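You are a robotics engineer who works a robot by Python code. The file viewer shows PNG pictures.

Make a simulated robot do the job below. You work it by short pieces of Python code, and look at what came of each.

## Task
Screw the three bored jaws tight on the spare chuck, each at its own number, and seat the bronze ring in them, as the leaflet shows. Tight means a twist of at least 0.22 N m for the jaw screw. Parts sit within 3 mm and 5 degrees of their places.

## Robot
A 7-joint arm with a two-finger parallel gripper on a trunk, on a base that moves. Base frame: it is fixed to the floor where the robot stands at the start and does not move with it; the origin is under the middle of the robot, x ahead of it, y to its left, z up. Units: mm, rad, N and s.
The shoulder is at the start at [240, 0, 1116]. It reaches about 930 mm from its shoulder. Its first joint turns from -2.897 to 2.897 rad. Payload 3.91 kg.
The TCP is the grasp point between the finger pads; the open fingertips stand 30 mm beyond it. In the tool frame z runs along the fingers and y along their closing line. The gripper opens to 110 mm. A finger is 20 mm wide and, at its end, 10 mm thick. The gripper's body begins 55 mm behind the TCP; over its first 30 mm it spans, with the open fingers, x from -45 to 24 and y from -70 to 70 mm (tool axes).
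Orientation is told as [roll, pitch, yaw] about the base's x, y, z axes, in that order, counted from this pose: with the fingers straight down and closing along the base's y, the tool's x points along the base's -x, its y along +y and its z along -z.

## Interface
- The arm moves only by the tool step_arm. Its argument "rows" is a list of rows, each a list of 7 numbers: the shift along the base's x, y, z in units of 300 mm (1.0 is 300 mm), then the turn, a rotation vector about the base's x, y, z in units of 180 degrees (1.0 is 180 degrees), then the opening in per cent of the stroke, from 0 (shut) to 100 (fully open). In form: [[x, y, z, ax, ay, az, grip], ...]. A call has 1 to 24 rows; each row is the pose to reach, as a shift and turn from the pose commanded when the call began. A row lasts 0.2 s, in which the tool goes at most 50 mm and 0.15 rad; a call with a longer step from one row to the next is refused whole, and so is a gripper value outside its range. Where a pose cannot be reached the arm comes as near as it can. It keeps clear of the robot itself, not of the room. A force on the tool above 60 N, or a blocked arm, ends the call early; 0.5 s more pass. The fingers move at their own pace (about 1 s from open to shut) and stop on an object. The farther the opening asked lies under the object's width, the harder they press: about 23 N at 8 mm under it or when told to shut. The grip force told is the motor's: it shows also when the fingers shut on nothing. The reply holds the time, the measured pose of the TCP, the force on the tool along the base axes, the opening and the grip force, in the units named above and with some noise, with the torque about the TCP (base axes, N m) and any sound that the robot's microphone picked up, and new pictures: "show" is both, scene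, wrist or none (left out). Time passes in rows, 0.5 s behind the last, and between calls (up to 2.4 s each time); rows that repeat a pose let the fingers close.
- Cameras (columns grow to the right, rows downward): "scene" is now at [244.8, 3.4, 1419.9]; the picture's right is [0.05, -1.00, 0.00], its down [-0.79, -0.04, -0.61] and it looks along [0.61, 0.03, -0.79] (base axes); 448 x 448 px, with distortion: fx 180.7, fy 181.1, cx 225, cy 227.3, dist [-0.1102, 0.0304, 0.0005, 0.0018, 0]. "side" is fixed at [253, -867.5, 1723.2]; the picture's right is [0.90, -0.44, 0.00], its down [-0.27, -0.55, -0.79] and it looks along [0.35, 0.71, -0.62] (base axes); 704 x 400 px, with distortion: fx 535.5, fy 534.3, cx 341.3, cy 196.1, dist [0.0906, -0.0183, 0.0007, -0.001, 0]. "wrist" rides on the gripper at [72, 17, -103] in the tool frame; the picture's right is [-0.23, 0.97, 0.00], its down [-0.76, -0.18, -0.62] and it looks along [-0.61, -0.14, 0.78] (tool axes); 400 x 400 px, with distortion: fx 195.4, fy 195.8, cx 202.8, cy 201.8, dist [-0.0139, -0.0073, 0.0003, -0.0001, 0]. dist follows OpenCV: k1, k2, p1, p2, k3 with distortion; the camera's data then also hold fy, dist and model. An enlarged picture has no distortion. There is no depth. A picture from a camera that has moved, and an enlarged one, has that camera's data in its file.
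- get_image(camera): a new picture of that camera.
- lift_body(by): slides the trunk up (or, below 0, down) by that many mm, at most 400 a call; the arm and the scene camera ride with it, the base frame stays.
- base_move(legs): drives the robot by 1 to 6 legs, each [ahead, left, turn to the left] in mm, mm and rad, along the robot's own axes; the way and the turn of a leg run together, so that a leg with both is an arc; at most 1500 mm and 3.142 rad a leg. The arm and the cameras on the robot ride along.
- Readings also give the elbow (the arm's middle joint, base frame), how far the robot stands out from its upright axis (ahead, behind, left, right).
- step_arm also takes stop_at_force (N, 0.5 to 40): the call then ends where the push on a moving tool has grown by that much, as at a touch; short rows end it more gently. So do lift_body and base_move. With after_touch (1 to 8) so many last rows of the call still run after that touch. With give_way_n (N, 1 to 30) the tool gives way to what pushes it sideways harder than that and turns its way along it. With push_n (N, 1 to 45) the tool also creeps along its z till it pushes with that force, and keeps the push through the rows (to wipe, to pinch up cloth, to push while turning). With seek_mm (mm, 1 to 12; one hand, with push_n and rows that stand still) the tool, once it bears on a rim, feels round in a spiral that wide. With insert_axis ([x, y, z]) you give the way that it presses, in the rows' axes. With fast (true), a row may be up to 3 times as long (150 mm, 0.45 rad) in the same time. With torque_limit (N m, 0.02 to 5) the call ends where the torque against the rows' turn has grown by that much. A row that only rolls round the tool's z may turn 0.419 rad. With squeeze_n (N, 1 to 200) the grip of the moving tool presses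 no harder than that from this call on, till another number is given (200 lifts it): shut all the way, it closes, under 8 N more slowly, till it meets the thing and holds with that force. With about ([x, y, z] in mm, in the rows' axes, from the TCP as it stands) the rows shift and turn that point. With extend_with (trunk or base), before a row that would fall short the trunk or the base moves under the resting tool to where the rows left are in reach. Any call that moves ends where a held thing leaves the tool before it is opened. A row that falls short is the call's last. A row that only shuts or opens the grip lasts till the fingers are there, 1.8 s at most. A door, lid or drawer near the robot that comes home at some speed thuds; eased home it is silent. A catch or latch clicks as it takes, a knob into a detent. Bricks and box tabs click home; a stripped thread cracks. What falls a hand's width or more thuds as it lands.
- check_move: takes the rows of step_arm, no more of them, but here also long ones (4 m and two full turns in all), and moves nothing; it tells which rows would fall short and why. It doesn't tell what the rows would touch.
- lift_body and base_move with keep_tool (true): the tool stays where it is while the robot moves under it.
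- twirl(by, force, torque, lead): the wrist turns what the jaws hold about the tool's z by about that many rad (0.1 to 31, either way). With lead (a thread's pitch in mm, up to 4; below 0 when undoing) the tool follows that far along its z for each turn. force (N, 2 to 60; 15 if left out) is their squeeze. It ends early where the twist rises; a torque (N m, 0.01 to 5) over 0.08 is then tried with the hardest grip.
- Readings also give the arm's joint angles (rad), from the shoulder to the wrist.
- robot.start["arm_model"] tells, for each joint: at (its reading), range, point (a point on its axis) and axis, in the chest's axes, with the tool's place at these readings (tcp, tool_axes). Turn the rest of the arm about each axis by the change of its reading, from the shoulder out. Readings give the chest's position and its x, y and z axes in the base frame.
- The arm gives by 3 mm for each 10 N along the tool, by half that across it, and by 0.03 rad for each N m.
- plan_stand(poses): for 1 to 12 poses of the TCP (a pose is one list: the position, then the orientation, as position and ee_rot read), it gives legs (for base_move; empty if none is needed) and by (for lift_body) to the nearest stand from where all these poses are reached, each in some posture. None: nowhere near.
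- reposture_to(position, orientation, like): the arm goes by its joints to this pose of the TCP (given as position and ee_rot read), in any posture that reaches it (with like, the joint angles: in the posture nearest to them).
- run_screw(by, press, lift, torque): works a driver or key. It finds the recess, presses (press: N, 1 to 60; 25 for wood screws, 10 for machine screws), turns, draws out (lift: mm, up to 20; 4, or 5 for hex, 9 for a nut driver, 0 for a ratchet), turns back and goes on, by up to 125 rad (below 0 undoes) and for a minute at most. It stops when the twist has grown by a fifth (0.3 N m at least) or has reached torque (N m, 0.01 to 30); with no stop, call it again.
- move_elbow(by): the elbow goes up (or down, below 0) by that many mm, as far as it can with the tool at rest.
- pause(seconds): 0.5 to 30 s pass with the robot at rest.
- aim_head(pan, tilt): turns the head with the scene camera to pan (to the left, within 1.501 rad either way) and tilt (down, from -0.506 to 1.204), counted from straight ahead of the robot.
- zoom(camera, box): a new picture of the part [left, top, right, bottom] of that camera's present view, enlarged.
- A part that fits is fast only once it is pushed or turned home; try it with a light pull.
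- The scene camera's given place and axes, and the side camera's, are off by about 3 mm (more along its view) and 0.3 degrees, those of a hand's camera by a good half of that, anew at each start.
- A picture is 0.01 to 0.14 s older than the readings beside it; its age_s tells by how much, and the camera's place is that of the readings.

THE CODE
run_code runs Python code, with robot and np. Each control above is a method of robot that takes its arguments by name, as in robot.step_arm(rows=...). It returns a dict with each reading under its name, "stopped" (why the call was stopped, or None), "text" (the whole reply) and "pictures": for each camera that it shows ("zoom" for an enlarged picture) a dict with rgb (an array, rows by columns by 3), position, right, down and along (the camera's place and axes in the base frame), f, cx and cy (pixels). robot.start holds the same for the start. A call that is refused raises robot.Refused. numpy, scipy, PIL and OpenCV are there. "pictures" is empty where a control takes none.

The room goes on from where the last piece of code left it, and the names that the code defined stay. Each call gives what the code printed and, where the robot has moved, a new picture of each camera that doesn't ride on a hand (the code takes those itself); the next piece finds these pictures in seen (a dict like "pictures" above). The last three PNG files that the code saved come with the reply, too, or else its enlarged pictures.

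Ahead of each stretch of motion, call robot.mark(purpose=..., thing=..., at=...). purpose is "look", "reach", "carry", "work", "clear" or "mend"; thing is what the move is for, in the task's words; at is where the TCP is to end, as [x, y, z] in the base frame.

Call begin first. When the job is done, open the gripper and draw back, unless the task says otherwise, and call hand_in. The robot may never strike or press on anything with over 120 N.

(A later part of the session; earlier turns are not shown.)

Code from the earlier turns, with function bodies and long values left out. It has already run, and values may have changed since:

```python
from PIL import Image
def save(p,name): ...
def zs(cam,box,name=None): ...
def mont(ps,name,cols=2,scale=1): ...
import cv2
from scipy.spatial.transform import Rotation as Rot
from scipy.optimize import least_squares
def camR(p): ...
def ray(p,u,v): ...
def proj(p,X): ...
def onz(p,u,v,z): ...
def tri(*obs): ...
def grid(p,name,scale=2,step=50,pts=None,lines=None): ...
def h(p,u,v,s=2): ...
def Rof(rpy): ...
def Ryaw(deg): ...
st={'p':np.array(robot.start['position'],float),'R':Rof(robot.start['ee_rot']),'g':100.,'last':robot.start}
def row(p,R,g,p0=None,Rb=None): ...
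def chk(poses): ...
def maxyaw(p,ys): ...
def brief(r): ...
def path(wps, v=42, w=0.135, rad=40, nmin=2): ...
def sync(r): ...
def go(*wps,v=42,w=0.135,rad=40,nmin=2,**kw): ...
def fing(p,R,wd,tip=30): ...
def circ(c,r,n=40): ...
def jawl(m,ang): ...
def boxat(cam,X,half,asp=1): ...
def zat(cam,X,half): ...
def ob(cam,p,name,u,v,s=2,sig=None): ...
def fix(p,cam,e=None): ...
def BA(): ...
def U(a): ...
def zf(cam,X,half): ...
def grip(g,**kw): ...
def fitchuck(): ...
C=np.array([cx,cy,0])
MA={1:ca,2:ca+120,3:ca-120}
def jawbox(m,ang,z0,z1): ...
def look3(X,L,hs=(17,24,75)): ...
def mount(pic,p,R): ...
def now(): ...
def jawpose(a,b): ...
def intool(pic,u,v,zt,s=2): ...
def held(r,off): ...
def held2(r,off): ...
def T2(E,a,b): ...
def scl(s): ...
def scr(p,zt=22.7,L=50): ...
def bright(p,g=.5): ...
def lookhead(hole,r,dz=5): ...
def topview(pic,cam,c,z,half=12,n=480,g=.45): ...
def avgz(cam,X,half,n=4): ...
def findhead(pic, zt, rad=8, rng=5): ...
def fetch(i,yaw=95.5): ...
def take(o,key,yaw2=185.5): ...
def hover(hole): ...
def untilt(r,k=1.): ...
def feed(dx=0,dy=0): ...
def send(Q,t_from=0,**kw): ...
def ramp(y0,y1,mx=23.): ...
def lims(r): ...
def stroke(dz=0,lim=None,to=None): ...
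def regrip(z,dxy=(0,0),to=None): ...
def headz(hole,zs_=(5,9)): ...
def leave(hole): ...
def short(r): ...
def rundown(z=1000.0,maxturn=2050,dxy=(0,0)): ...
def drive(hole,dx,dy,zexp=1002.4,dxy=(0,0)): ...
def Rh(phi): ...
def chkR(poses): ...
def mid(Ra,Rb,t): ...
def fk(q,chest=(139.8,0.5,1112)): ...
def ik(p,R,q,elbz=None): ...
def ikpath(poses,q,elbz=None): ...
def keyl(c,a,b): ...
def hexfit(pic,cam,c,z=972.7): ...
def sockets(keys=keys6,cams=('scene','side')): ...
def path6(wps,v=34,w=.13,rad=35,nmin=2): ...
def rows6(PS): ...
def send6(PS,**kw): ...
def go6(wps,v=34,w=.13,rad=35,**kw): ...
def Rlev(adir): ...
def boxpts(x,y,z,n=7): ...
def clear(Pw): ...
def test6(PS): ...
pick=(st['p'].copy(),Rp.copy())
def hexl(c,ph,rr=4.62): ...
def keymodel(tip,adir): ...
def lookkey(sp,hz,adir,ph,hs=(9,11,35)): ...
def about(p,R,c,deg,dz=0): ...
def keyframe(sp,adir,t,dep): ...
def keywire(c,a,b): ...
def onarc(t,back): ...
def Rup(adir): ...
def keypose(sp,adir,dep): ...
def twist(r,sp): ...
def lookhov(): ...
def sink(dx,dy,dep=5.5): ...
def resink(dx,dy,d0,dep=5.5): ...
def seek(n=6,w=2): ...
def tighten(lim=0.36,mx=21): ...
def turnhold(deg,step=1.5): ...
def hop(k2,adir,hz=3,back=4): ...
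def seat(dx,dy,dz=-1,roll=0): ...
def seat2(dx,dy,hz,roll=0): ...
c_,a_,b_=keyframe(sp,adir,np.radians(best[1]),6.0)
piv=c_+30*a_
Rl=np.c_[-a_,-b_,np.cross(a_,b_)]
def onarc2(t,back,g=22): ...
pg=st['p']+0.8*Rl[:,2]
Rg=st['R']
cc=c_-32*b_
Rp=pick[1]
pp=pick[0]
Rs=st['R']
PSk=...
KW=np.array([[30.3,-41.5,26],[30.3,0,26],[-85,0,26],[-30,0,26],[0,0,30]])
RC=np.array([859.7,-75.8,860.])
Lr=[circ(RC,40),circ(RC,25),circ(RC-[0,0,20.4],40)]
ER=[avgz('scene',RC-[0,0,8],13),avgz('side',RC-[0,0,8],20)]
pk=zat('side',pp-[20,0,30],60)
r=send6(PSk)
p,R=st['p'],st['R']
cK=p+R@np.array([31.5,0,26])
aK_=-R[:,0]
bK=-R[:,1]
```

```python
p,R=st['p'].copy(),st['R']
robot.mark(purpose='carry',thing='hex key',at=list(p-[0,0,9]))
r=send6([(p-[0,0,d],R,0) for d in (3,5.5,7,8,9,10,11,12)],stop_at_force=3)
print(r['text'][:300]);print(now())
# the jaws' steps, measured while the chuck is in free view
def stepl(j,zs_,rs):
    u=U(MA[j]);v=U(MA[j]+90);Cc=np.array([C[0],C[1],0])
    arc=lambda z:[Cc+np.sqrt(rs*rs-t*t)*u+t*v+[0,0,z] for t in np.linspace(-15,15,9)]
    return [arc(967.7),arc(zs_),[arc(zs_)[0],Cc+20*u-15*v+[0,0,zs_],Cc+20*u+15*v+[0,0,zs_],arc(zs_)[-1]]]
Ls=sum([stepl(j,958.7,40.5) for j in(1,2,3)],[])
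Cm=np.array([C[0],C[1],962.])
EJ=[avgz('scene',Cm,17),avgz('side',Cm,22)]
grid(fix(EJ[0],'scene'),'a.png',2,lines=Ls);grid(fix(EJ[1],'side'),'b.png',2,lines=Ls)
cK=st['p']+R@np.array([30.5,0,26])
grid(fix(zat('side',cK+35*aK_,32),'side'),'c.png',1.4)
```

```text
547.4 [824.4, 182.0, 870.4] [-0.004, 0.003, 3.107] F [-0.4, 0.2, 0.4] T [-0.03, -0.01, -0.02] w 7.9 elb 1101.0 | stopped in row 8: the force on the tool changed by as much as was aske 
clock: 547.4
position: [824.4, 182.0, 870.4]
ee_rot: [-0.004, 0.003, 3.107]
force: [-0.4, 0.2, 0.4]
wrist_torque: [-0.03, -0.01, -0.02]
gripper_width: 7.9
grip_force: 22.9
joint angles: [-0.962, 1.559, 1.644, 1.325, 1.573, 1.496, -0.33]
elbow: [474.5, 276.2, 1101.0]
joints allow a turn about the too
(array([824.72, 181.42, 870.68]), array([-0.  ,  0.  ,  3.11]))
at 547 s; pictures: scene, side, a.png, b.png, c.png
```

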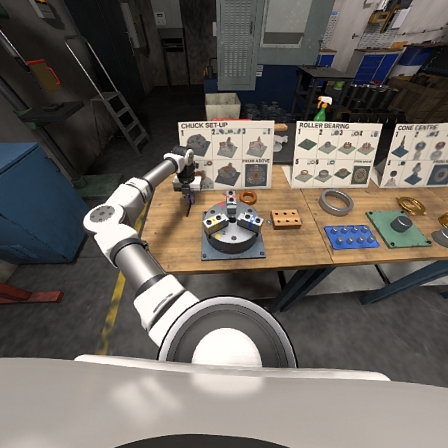

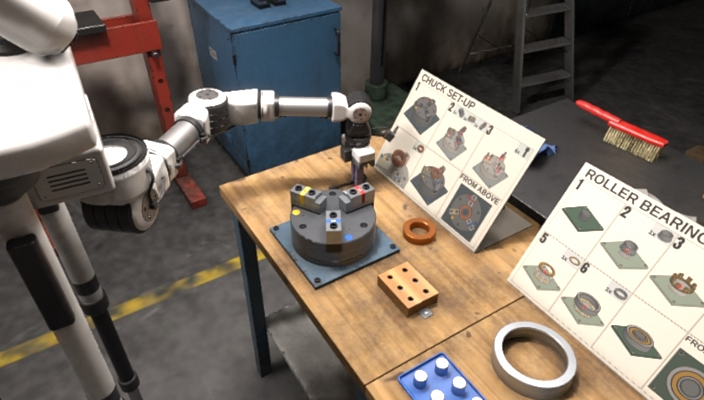

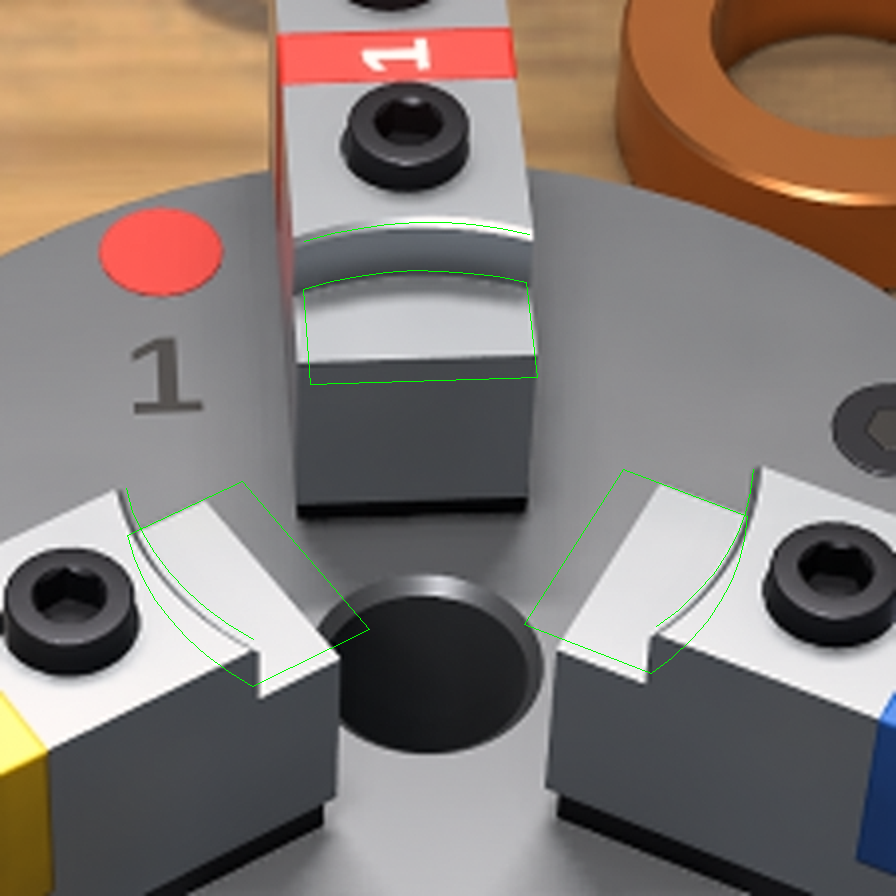

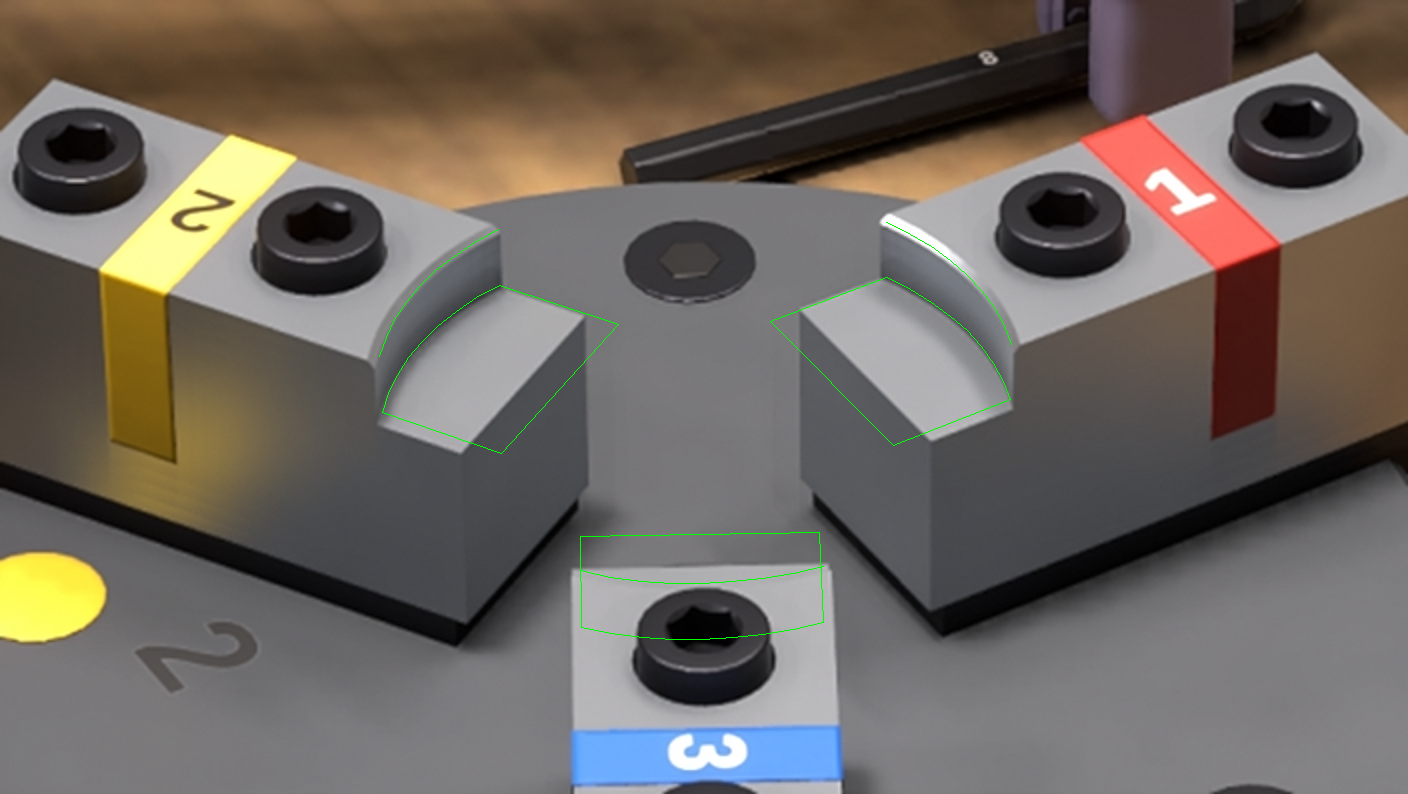

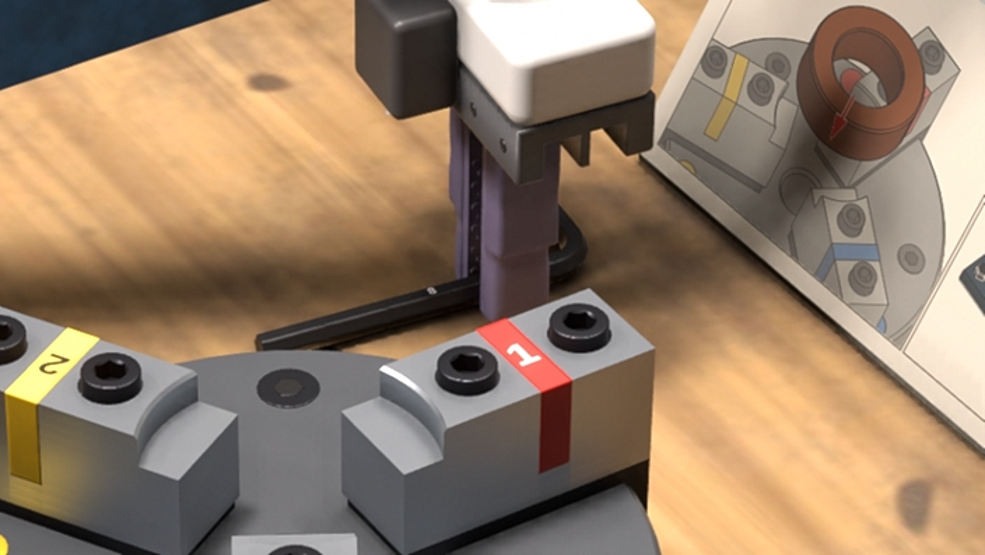

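```python
Sc,Sd=fix(EJ[0],'scene'),fix(EJ[1],'side')
# (pic,u,v,jaw,'w'all/'f'ront, side sign)
O=[(Sd,381,425,2,'w',1),(Sd,501,288,2,'w',-1),(Sd,462,453,2,'f',1),(Sd,587,317,2,'f',-1),
   (Sd,883,279,1,'w',1),(Sd,1013,409,1,'w',-1),(Sd,801,310,1,'f',1),(Sd,931,441,1,'f',-1),
   (Sc,296,362,1,'f',1),(Sc,536,355,1,'f',-1),(Sc,260,696,2,'w',1),(Sc,339,657,2,'f',1),(Sc,208,501,2,'f',-1),
   (Sc,646,683,3,'w',-1),(Sc,557,652,3,'f',-1),(Sc,660,484,3,'f',1)]
def res(x):
    o=[]
    for pic,u_,v_,j,k_,s_ in O:
        a0=MA[j]+x[6]
        X=np.array([x[0],x[1],x[2]])+(x[3] if k_=='w' else x[4])*U(a0)+s_*x[5]*U(a0+90)
        o+=list((proj(pic,X)[0]+.5)*2-.5-[u_,v_])
    return o
fit=least_squares(res,[661,-4.6,958,37,25,16,0]);print(fit.x,np.abs(fit.fun).max(),'wall radius',np.hypot(fit.x[3],fit.x[5]))
Rr=Ryaw(185.1);p=st['p'].copy();R=st['R']
st['g']=20
PSr=path6([(p+[0,0,30],R,24),(np.array([842,110,935.]),mid(R,Rr,.3),55),(np.array([857,-55,935.]),Rr,92),(np.array([859.7,-75.8,915.]),Rr,92),(np.array([859.7,-75.8,896.]),Rr,92)],v=36,rad=35)
st['g']=0
test6(PSr+[(np.array([859.7,-75.8,882.]),Rr,92)])
```

```text
[661.14  -4.36 957.43  37.48  25.16  15.91   0.4 ] 4.265908034146548 wall radius 40.71752907144159
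clear [chuck,bench,j1,j2,j3,leaflet] [ 46.  89.  37. 136. 141.  28.] 12
every row is in reach
at 547 s; pictures: scene, side
```

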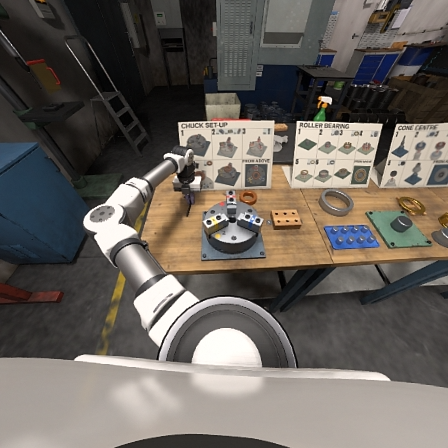

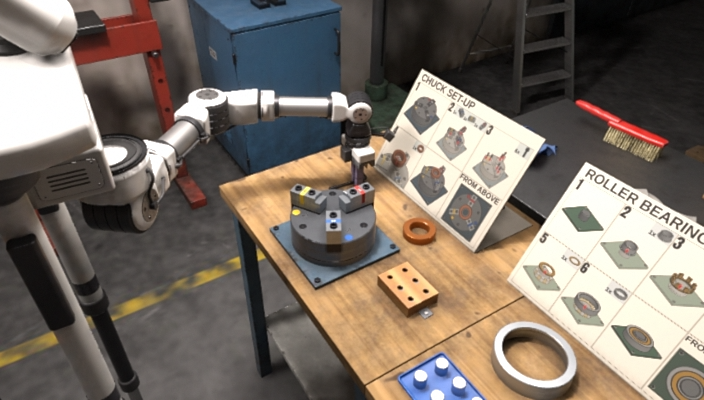

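```python
robot.mark(purpose='clear',thing='hex key',at=list(p+[0,0,30]))
r=send6([(p,R,20)])
RG_=np.array([859.7,-75.8,882.3])
PSr=path6([(p+[0,0,30],R,24),(np.array([842,110,935.]),mid(R,Rr,.3),55),(np.array([857,-50,935.]),Rr,92),(RG_+[0,0,36],Rr,92),(RG_,Rr,92)],v=32,rad=30)
robot.mark(purpose='reach',thing='bronze ring',at=list(RG_))
r=send6(PSr)
print(now())
E=look3(RC+[0,0,0],Lr+fing(st['p'],st['R'],r['gripper_width']),hs=(17,26,150))
```

```text
548.1 [824.4, 182.0, 870.4] [-0.004, 0.003, 3.107] F [0.3, -0.3, 0.5] T [0.02, 0.02, -0.01] w 21.7 elb 1101.0 |  
551.2 [859.8, -75.2, 883.8] [0.004, 0.001, -3.054] F [-0.1, -0.2, -0.6] T [0.01, 0.04, 0.01] w 101.1 elb 1110.5 |  
(array([860.26, -74.46, 883.37]), array([ 0.  , -0.  , -3.06]))
at 551 s; pictures: scene, side, a.png, b.png, c.png
```

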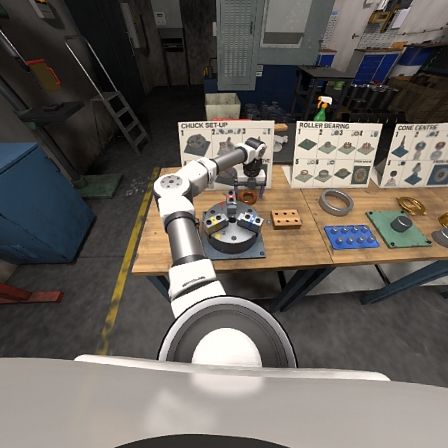

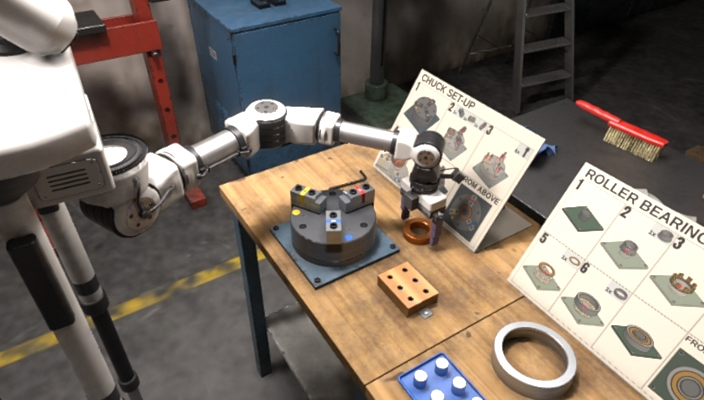

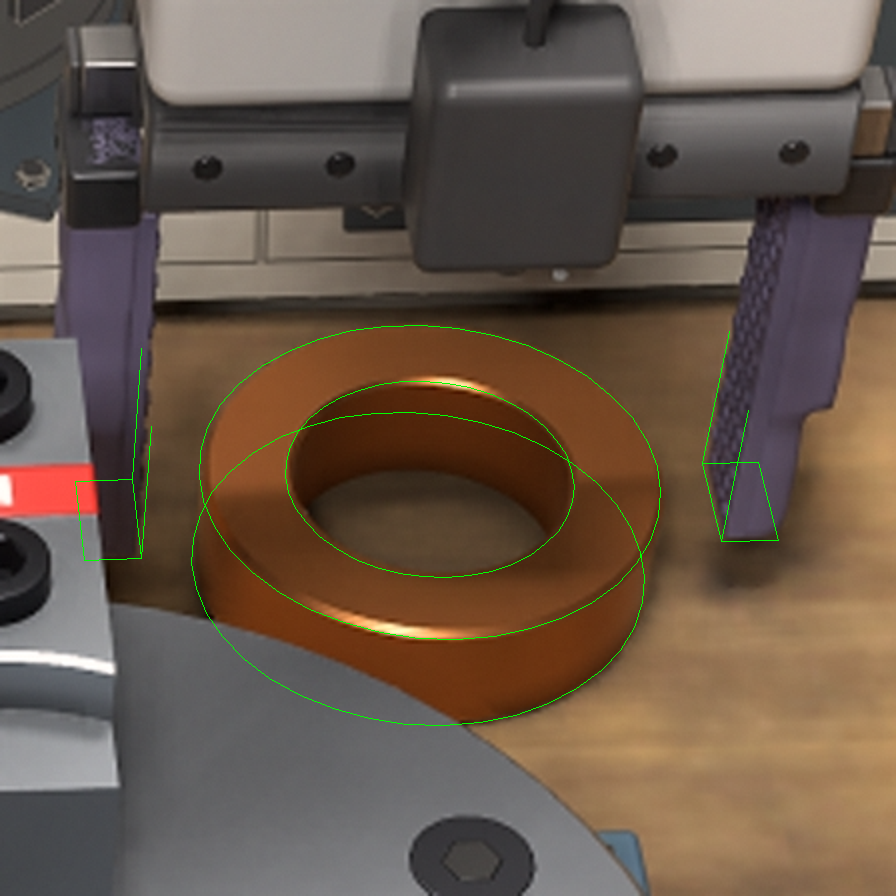

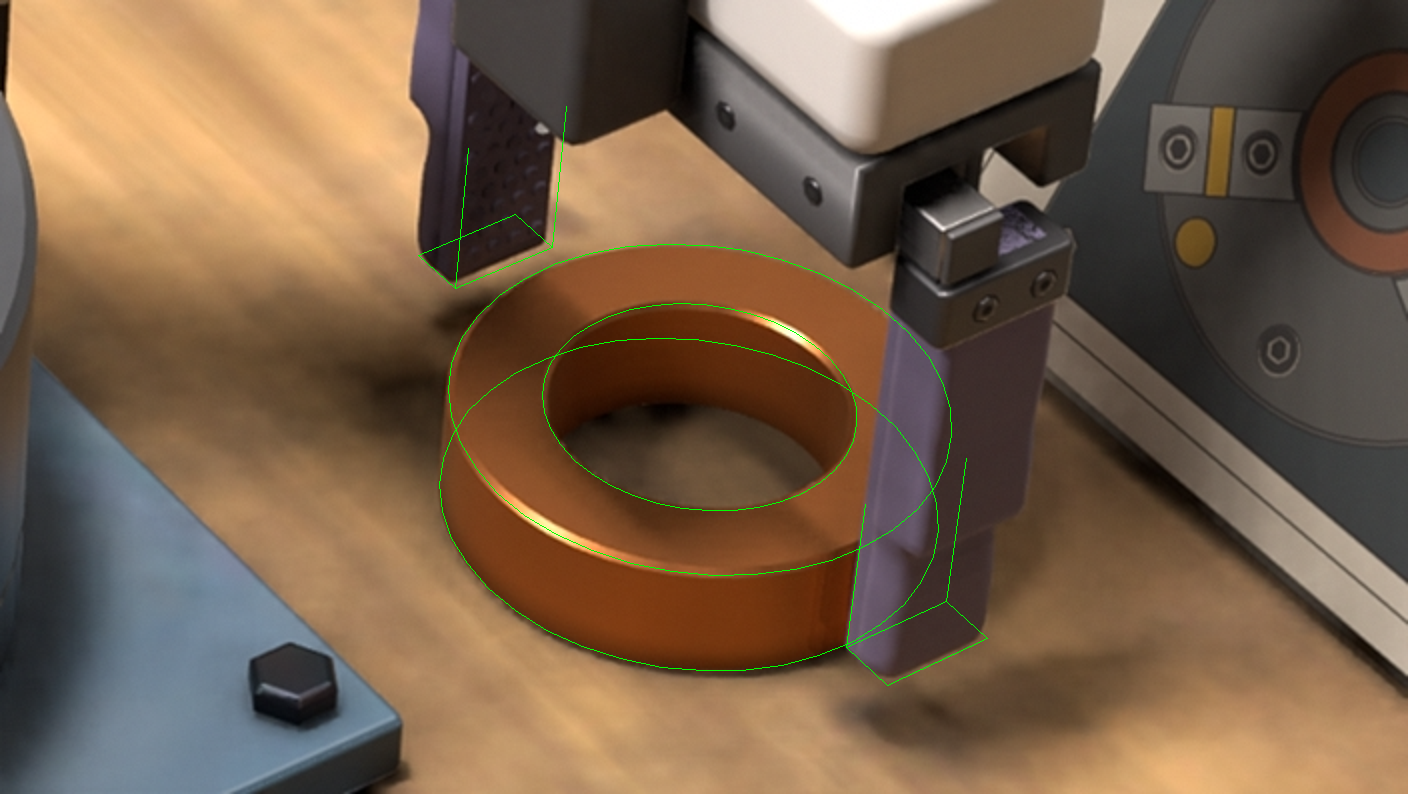

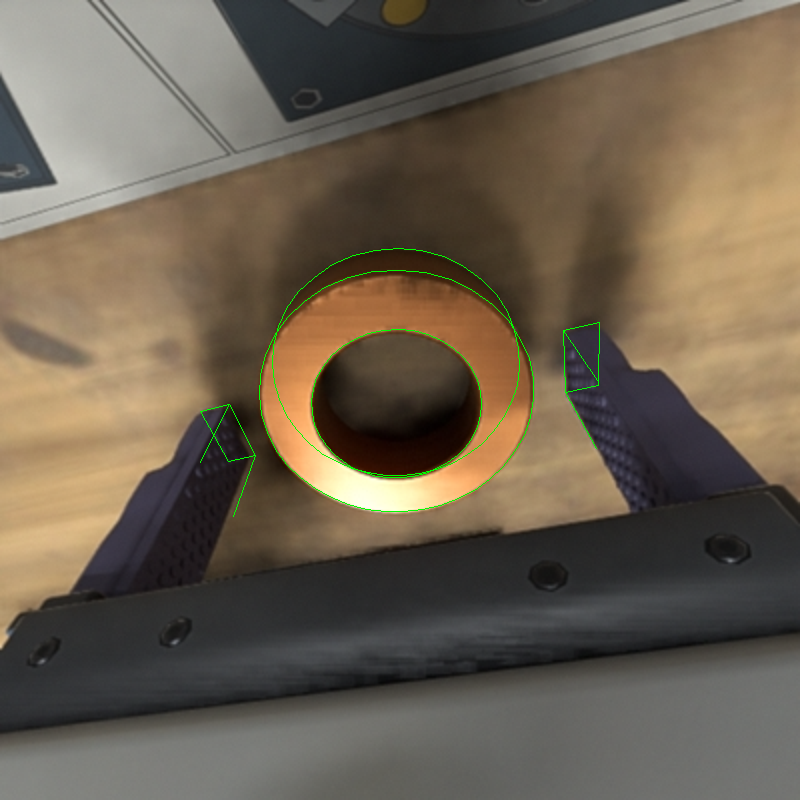

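```python
pg=st['p']-[0,0,0.8]
r=send6([(pg,Rr,80),(pg,Rr,68),(pg,Rr,58)]+[(pg,Rr,55)]*2)
print(r['grip_force'])
WR=zs('wrist',[60,80,340,360]);WR0=robot.get_image(camera='wrist')['pictures']['wrist']
SEAT=np.array([661.1,-4.4,957.5+(pg[2]-839.6)])
hov=SEAT+[0,0,14.5]
PSc=path6([(pg+[0,0,50],Rr,55),(np.array([835,-70,1040.]),Rr,55),(SEAT+[0,0,48],Rr,55),(hov,Rr,55)],v=30,rad=45)
RW=np.array([[40*np.cos(t),40*np.sin(t),42.3] for t in np.linspace(0,2*np.pi,24)])
print('ring clear',np.min([clear(p+RW@R.T) for p,R,g in PSc[2:-4]],axis=0),SEAT)
if 74<r['gripper_width']<82 and r['grip_force']>18:
    robot.mark(purpose='carry',thing='bronze ring',at=list(SEAT))
    r=send6([(pg+[0,0,4],Rr,55)]+PSc)
    print(now())
    rc=st['p']-[0,0,pg[2]-860]
    E=look3(rc-[0,0,12],[circ(rc,40),circ(rc,25),circ(rc-[0,0,20.4],40)],hs=(20,26,110))
```

```text
553.0 [859.6, -76.3, 881.0] [0.002, 0.001, -3.054] F [-1.0, 0.2, 0.3] T [0.0, -0.03, 0.01] w 80.0 elb 1110.4 |  
23.0
ring clear [58. 63. 27. 51. 35. 66.] [661.1  -4.4 999.4]
556.4 [660.9, -5.8, 1012.7] [0.002, 0.001, -3.054] F [-0.6, -0.6, -6.6] T [-0.03, 0.0, -0.03] w 80.0 elb 1181.8 |  
(array([ 661.48,   -5.12, 1012.65]), array([ 0.  , -0.  , -3.06]))
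at 556 s; pictures: scene, side, a.png, b.png, c.png
```

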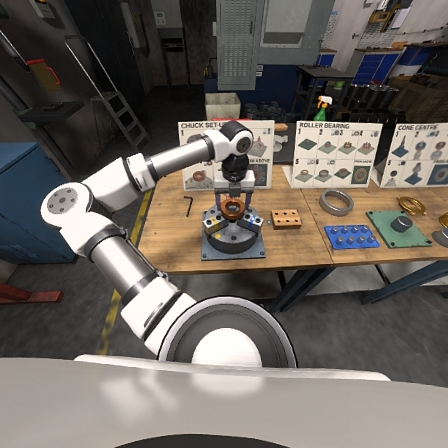

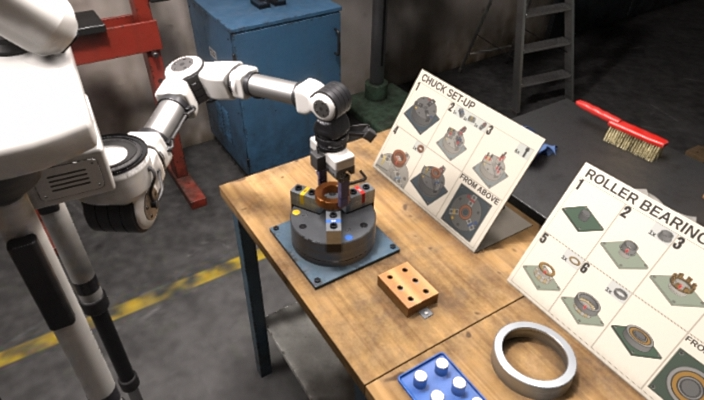

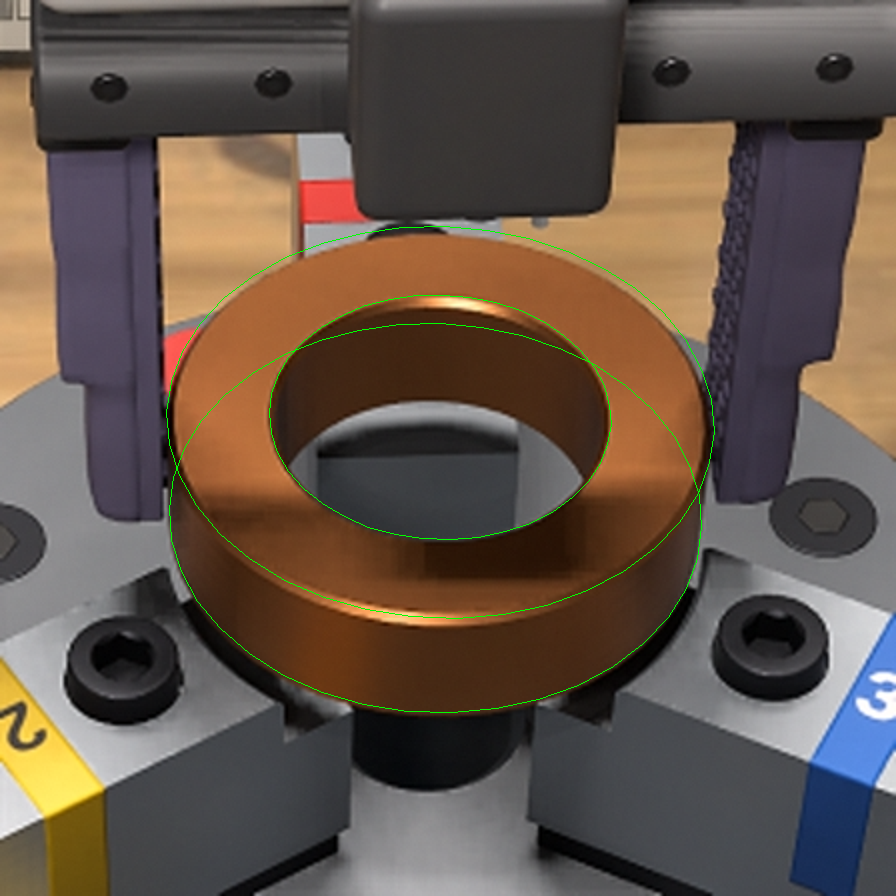

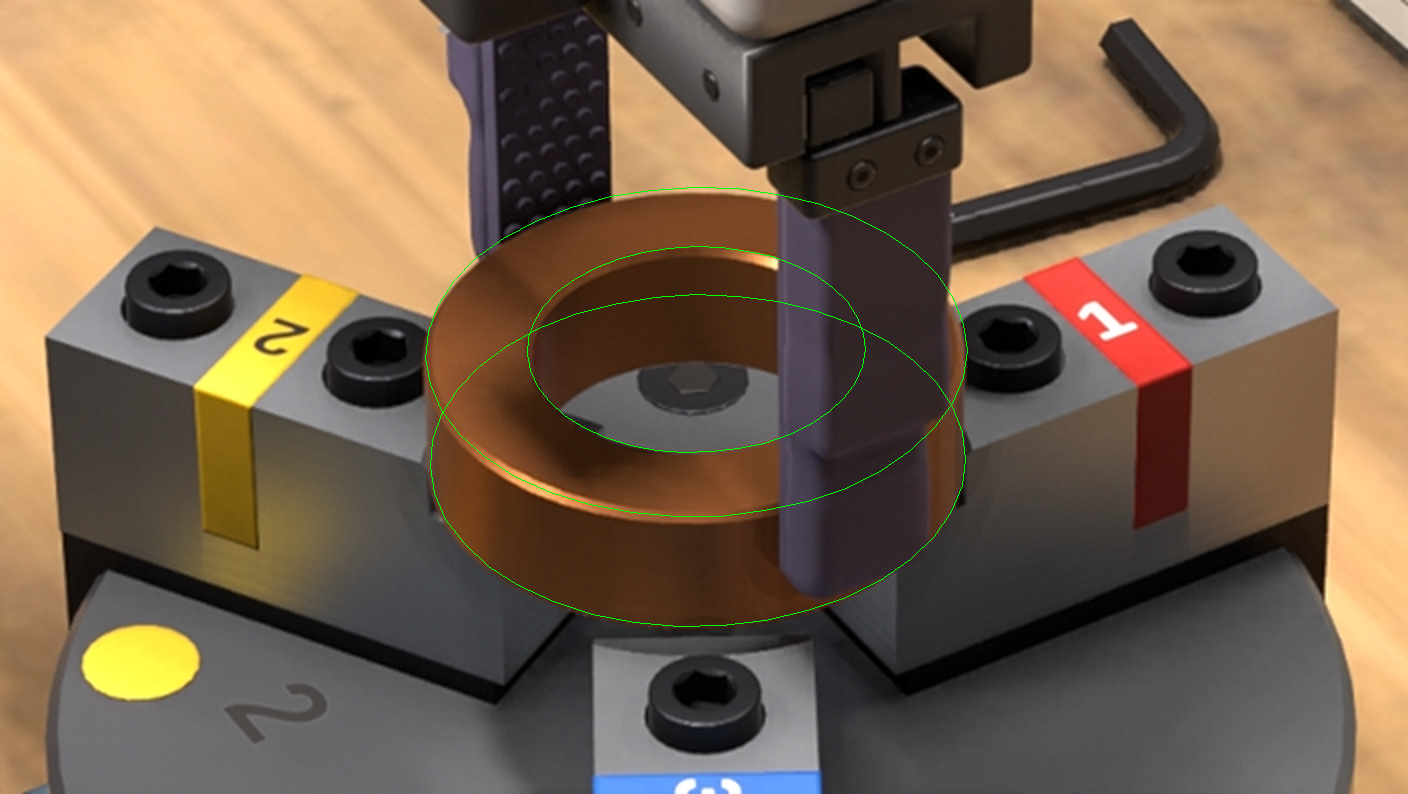

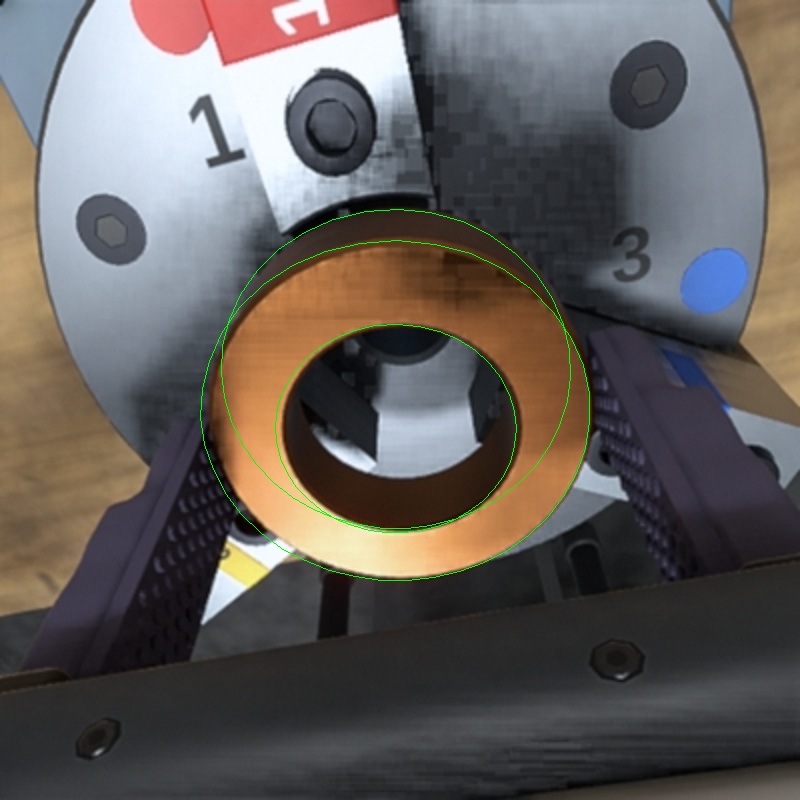

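```python
p=st['p'].copy()
r=send6([(p-[0,0,d],Rr,55) for d in (2,4,6,8.5,11,13,14.5,15.5,16.5,17.5)],stop_at_force=9)
print(r['text'][:200]);print(now())
rc=np.array([661.1,-4.4,977.9])
Lseat=[circ(rc,40),circ(rc,25),circ(rc-[0,0,20.4],40)]
E=look3(rc-[0,0,8],Lseat,hs=(20,26,110))
```

```text
558.4 [660.5, -4.3, 1003.5] [0.002, 0.0, -3.055] F [-3.5, 0.6, -4.3] T [0.02, 0.07, 0.0] w 80.0 elb 1176.0 | stopped in row 8: the force on the tool changed by as much as was aske 
clock: 558.4
position: [660.5, -4.3, 1003.5]
ee_rot: [0.002, 0.0, -3.055]
force: [-3.5, 0.6, -4.3]
wrist_torque: [0.02, 0.07, 0.0]
gripper_width: 80.0
grip_force: 23.1
joint angles: [-1.038, 1.744, 1.
(array([ 661.87,   -6.1 , 1004.1 ]), array([ 0.  , -0.  , -3.06]))
at 558 s; pictures: scene, side, a.png, b.png, c.png
```

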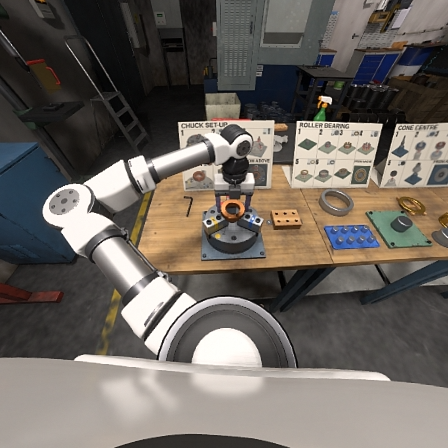

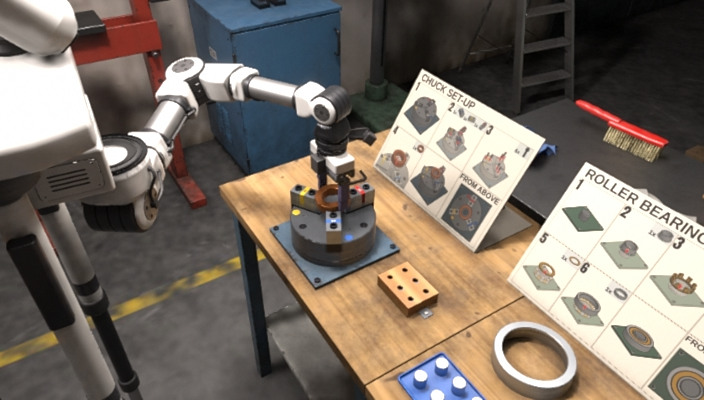

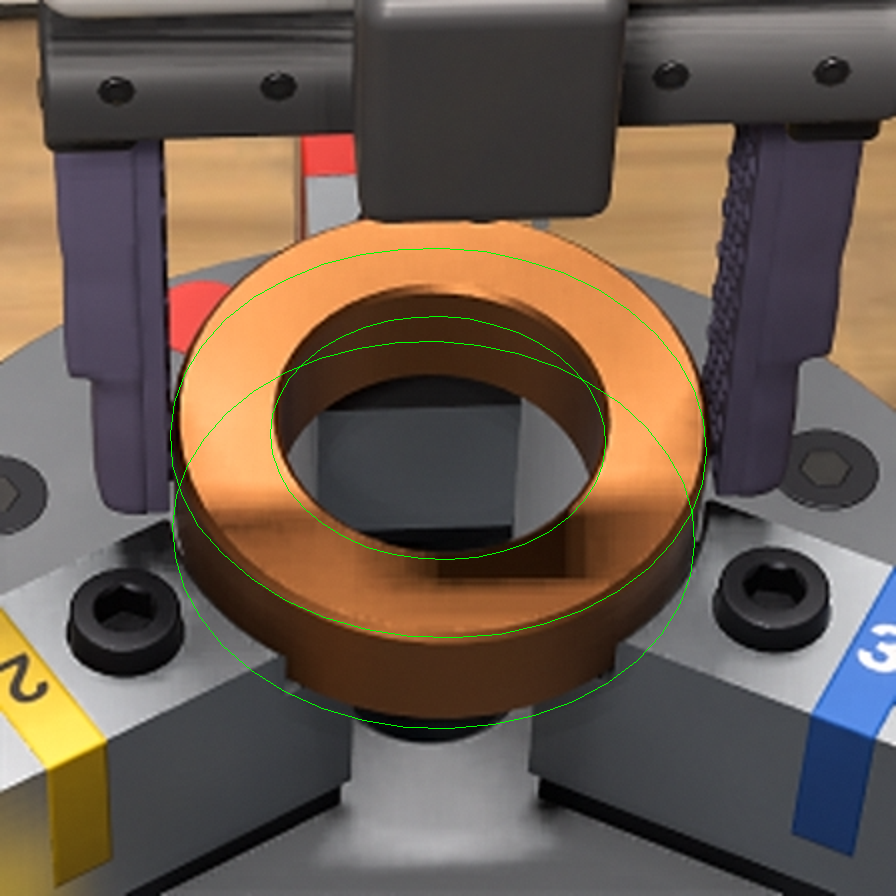

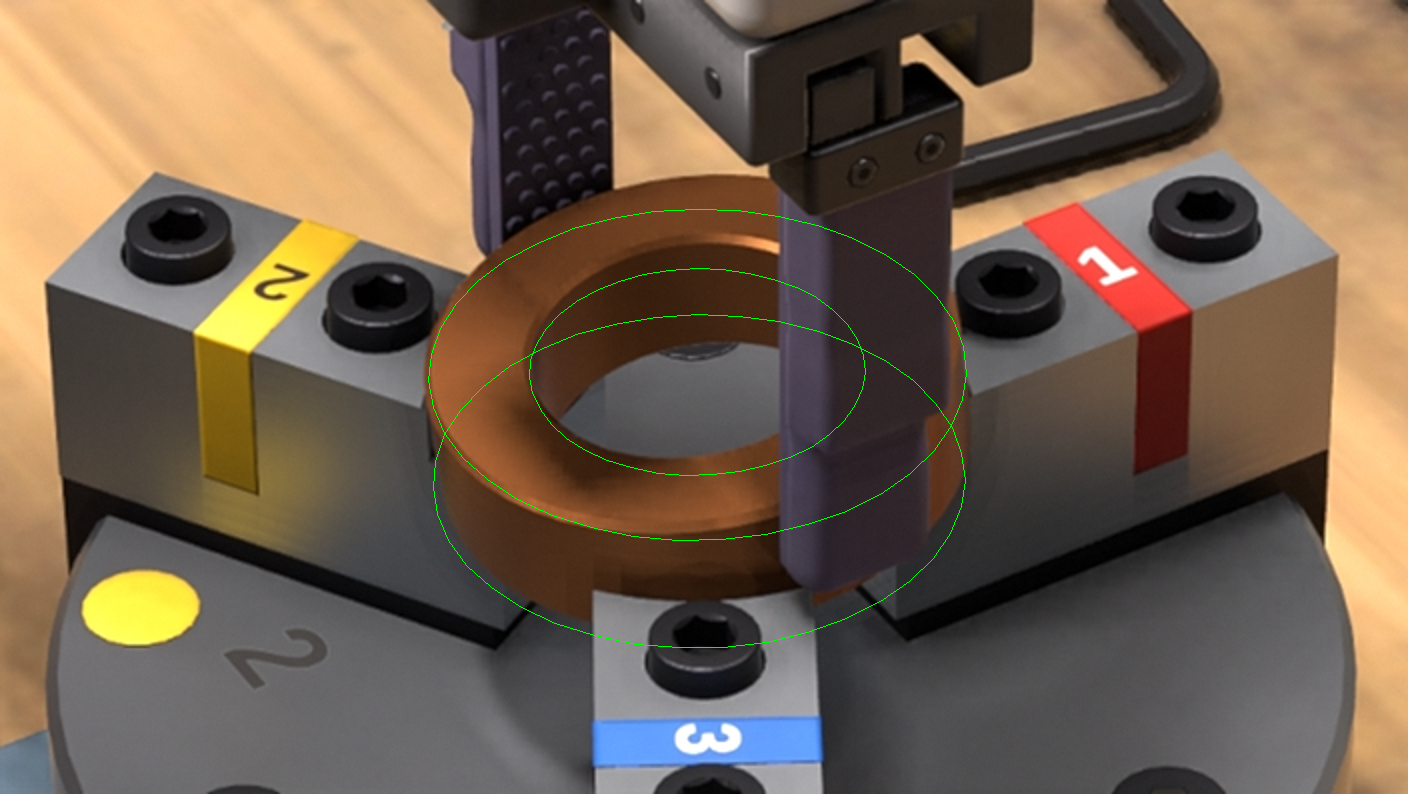

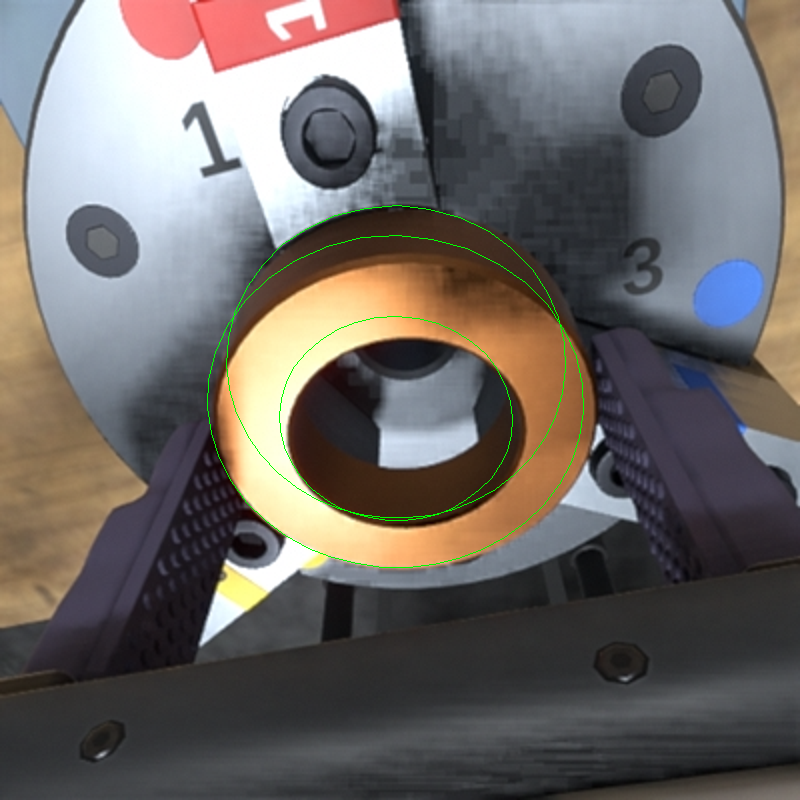

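```python
def ringpts(pic):
    hsv=cv2.cvtColor(cv2.GaussianBlur(pic['rgb'],(3,3),0),cv2.COLOR_RGB2HSV).astype(int)
    m=((hsv[...,0]>=4)&(hsv[...,0]<=19)&(hsv[...,1]>105)).astype(np.uint8)
    return m
Er=[avgz('scene',rc-[0,0,6],16,3),avgz('side',rc-[0,0,6],18,3)]
for p_,n_ in zip(Er,'ab'):
    grid(bright(p_,.7),n_+'.png',2)
Image.fromarray(np.vstack([np.pad(ringpts(p_),((0,0),(0,704-p_['rgb'].shape[1]))) for p_ in Er])*255).save('c.png')
```

```text
at 558 s; pictures: a.png, b.png, c.png
```

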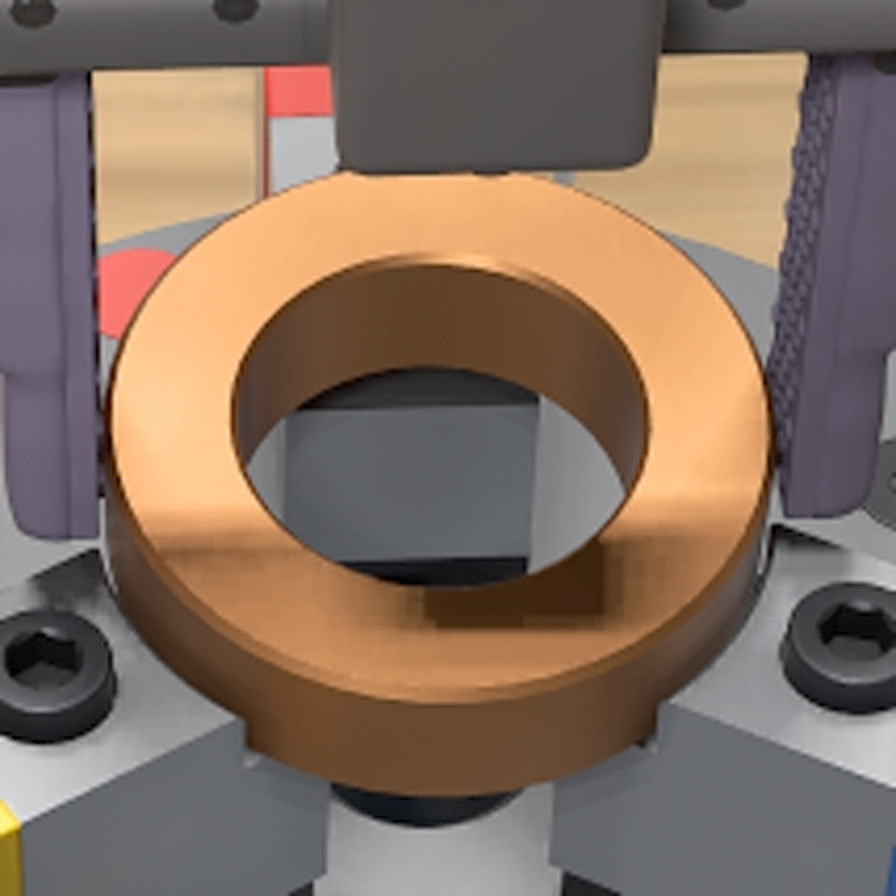

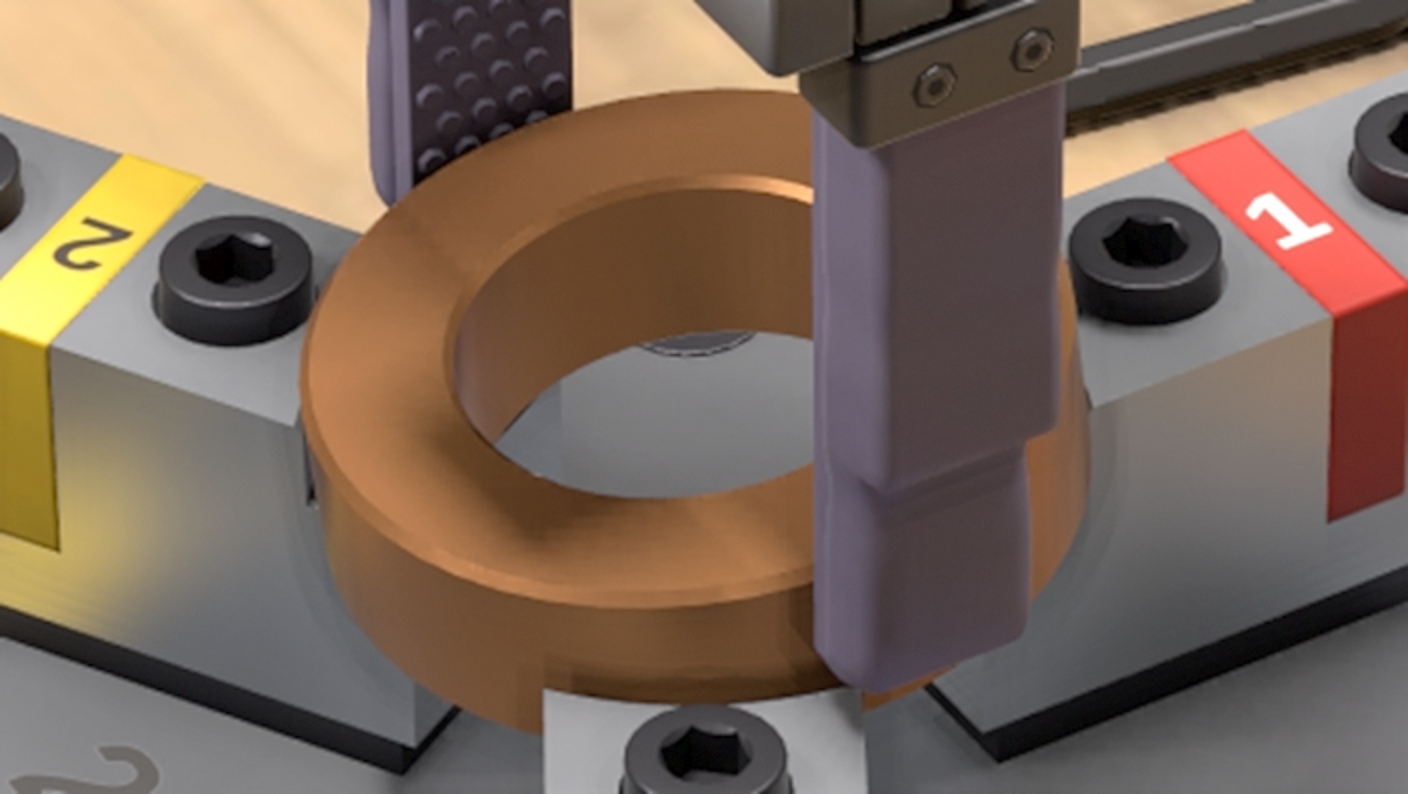

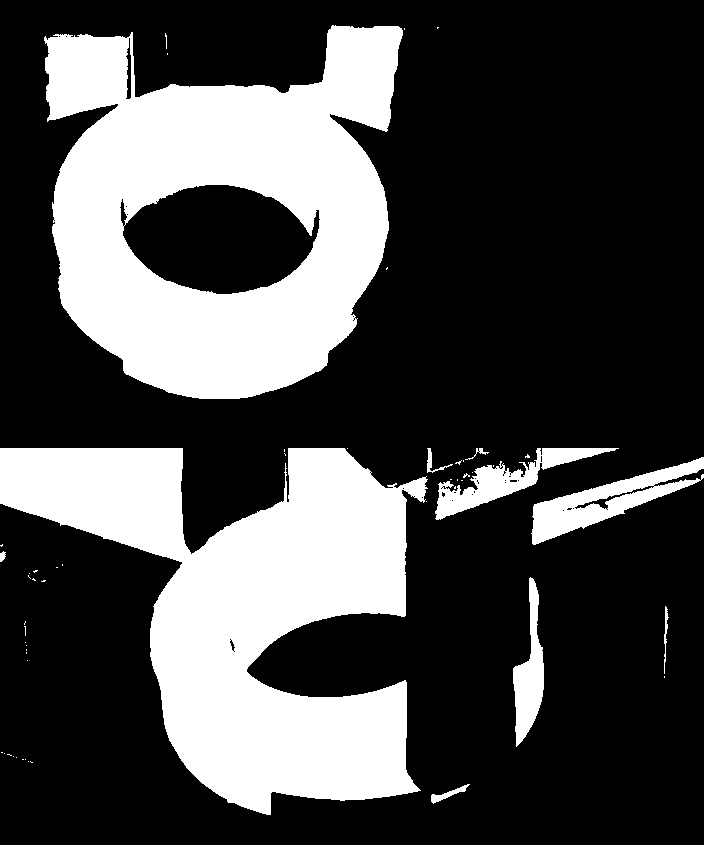

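```python
def ringfit(outer,inner,x0,free=False):
    def rr(x,o,d,zs_):
        Rm=Rot.from_rotvec([x[3],x[4],0]).as_matrix();o=Rm.T@(o-x[:3]);d=Rm.T@d
        return np.array([np.linalg.norm((o+d*(z-o[2])/d[2])[:2]) for z in zs_])
    RO=[ray(*q) for q in outer];RI=[ray(*q) for q in inner]
    def res(x):
        Ri,Hh=(x[5],x[6])
        return [rr(x,o,d,np.linspace(-Hh+1,-1,40)).min()-40 for o,d in RO]+[rr(x,o,d,[-Hh+1,-1]).max()-Ri for o,d in RI]
    f=least_squares(res,list(x0)+[0,0,24,20]);x=f.x
    print('top centre',x[:3].round(2),'tilt deg',np.degrees(x[3:5]).round(2),'Ri,H',x[5:].round(2),'rms',np.sqrt(np.mean(f.fun**2)).round(2))
    return x
Sc,Sd=fix(Er[0],'scene'),fix(Er[1],'side')
outer=[h(Sc,*q) for q in [(300,185),(200,245),(140,317),(106,420),(600,194),(700,266),(760,360),(778,440),(300,770),(430,797),(560,778)]]+[h(Sd,*q) for q in [(700,89),(600,102),(500,137),(400,200),(330,283),(300,380),(345,610),(420,688),(520,730),(1088,450),(1060,558),(920,688)]]
inner=[h(Sc,*q) for q in [(430,366),(330,388),(270,432),(540,392),(600,446),(440,588),(330,560),(270,510),(540,568),(605,522)]]+[h(Sd,*q) for q in [(740,330),(620,352),(540,398),(660,498),(560,482),(780,476)]]
xr=ringfit(outer,inner,[661,-4,982])
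Rm=Rot.from_rotvec([xr[3],xr[4],0]).as_matrix()
print('bottom centre',xr[:3]+Rm@[0,0,-xr[6]])
for j in(1,2,3):
    q=xr[:3]+Rm@(40*U(MA[j])+[0,0,-xr[6]+1]);print(j,'r',np.linalg.norm(q[:2]-[661.1,-4.4]).round(2),'z',q[2].round(1))
Lf=[[xr[:3]+Rm@(np.array(q)) for q in circ([0,0,z],r_)] for z,r_ in((-1,40),(-xr[6]+1,40),(-1,xr[5]),(-xr[6]+1,xr[5]))]
grid(Sc,'a.png',2,lines=Lf);grid(Sd,'b.png',2,lines=Lf)
print([now()[0] for _ in range(4)])
```

```text
top centre [659.58  -4.94 983.48] tilt deg [ 0.61 -6.89] Ri,H [23.64 21.45] rms 0.31
bottom centre [662.15  -4.71 962.18]
1 r 40.61 z 968.0
2 r 39.14 z 960.8
3 r 39.84 z 960.8
[array([ 661.87,   -6.1 , 1004.1 ]), array([ 661.87,   -6.1 , 1004.1 ]), array([ 661.87,   -6.1 , 1004.1 ]), array([ 661.87,   -6.1 , 1004.1 ])]
at 558 s; pictures: a.png, b.png
```

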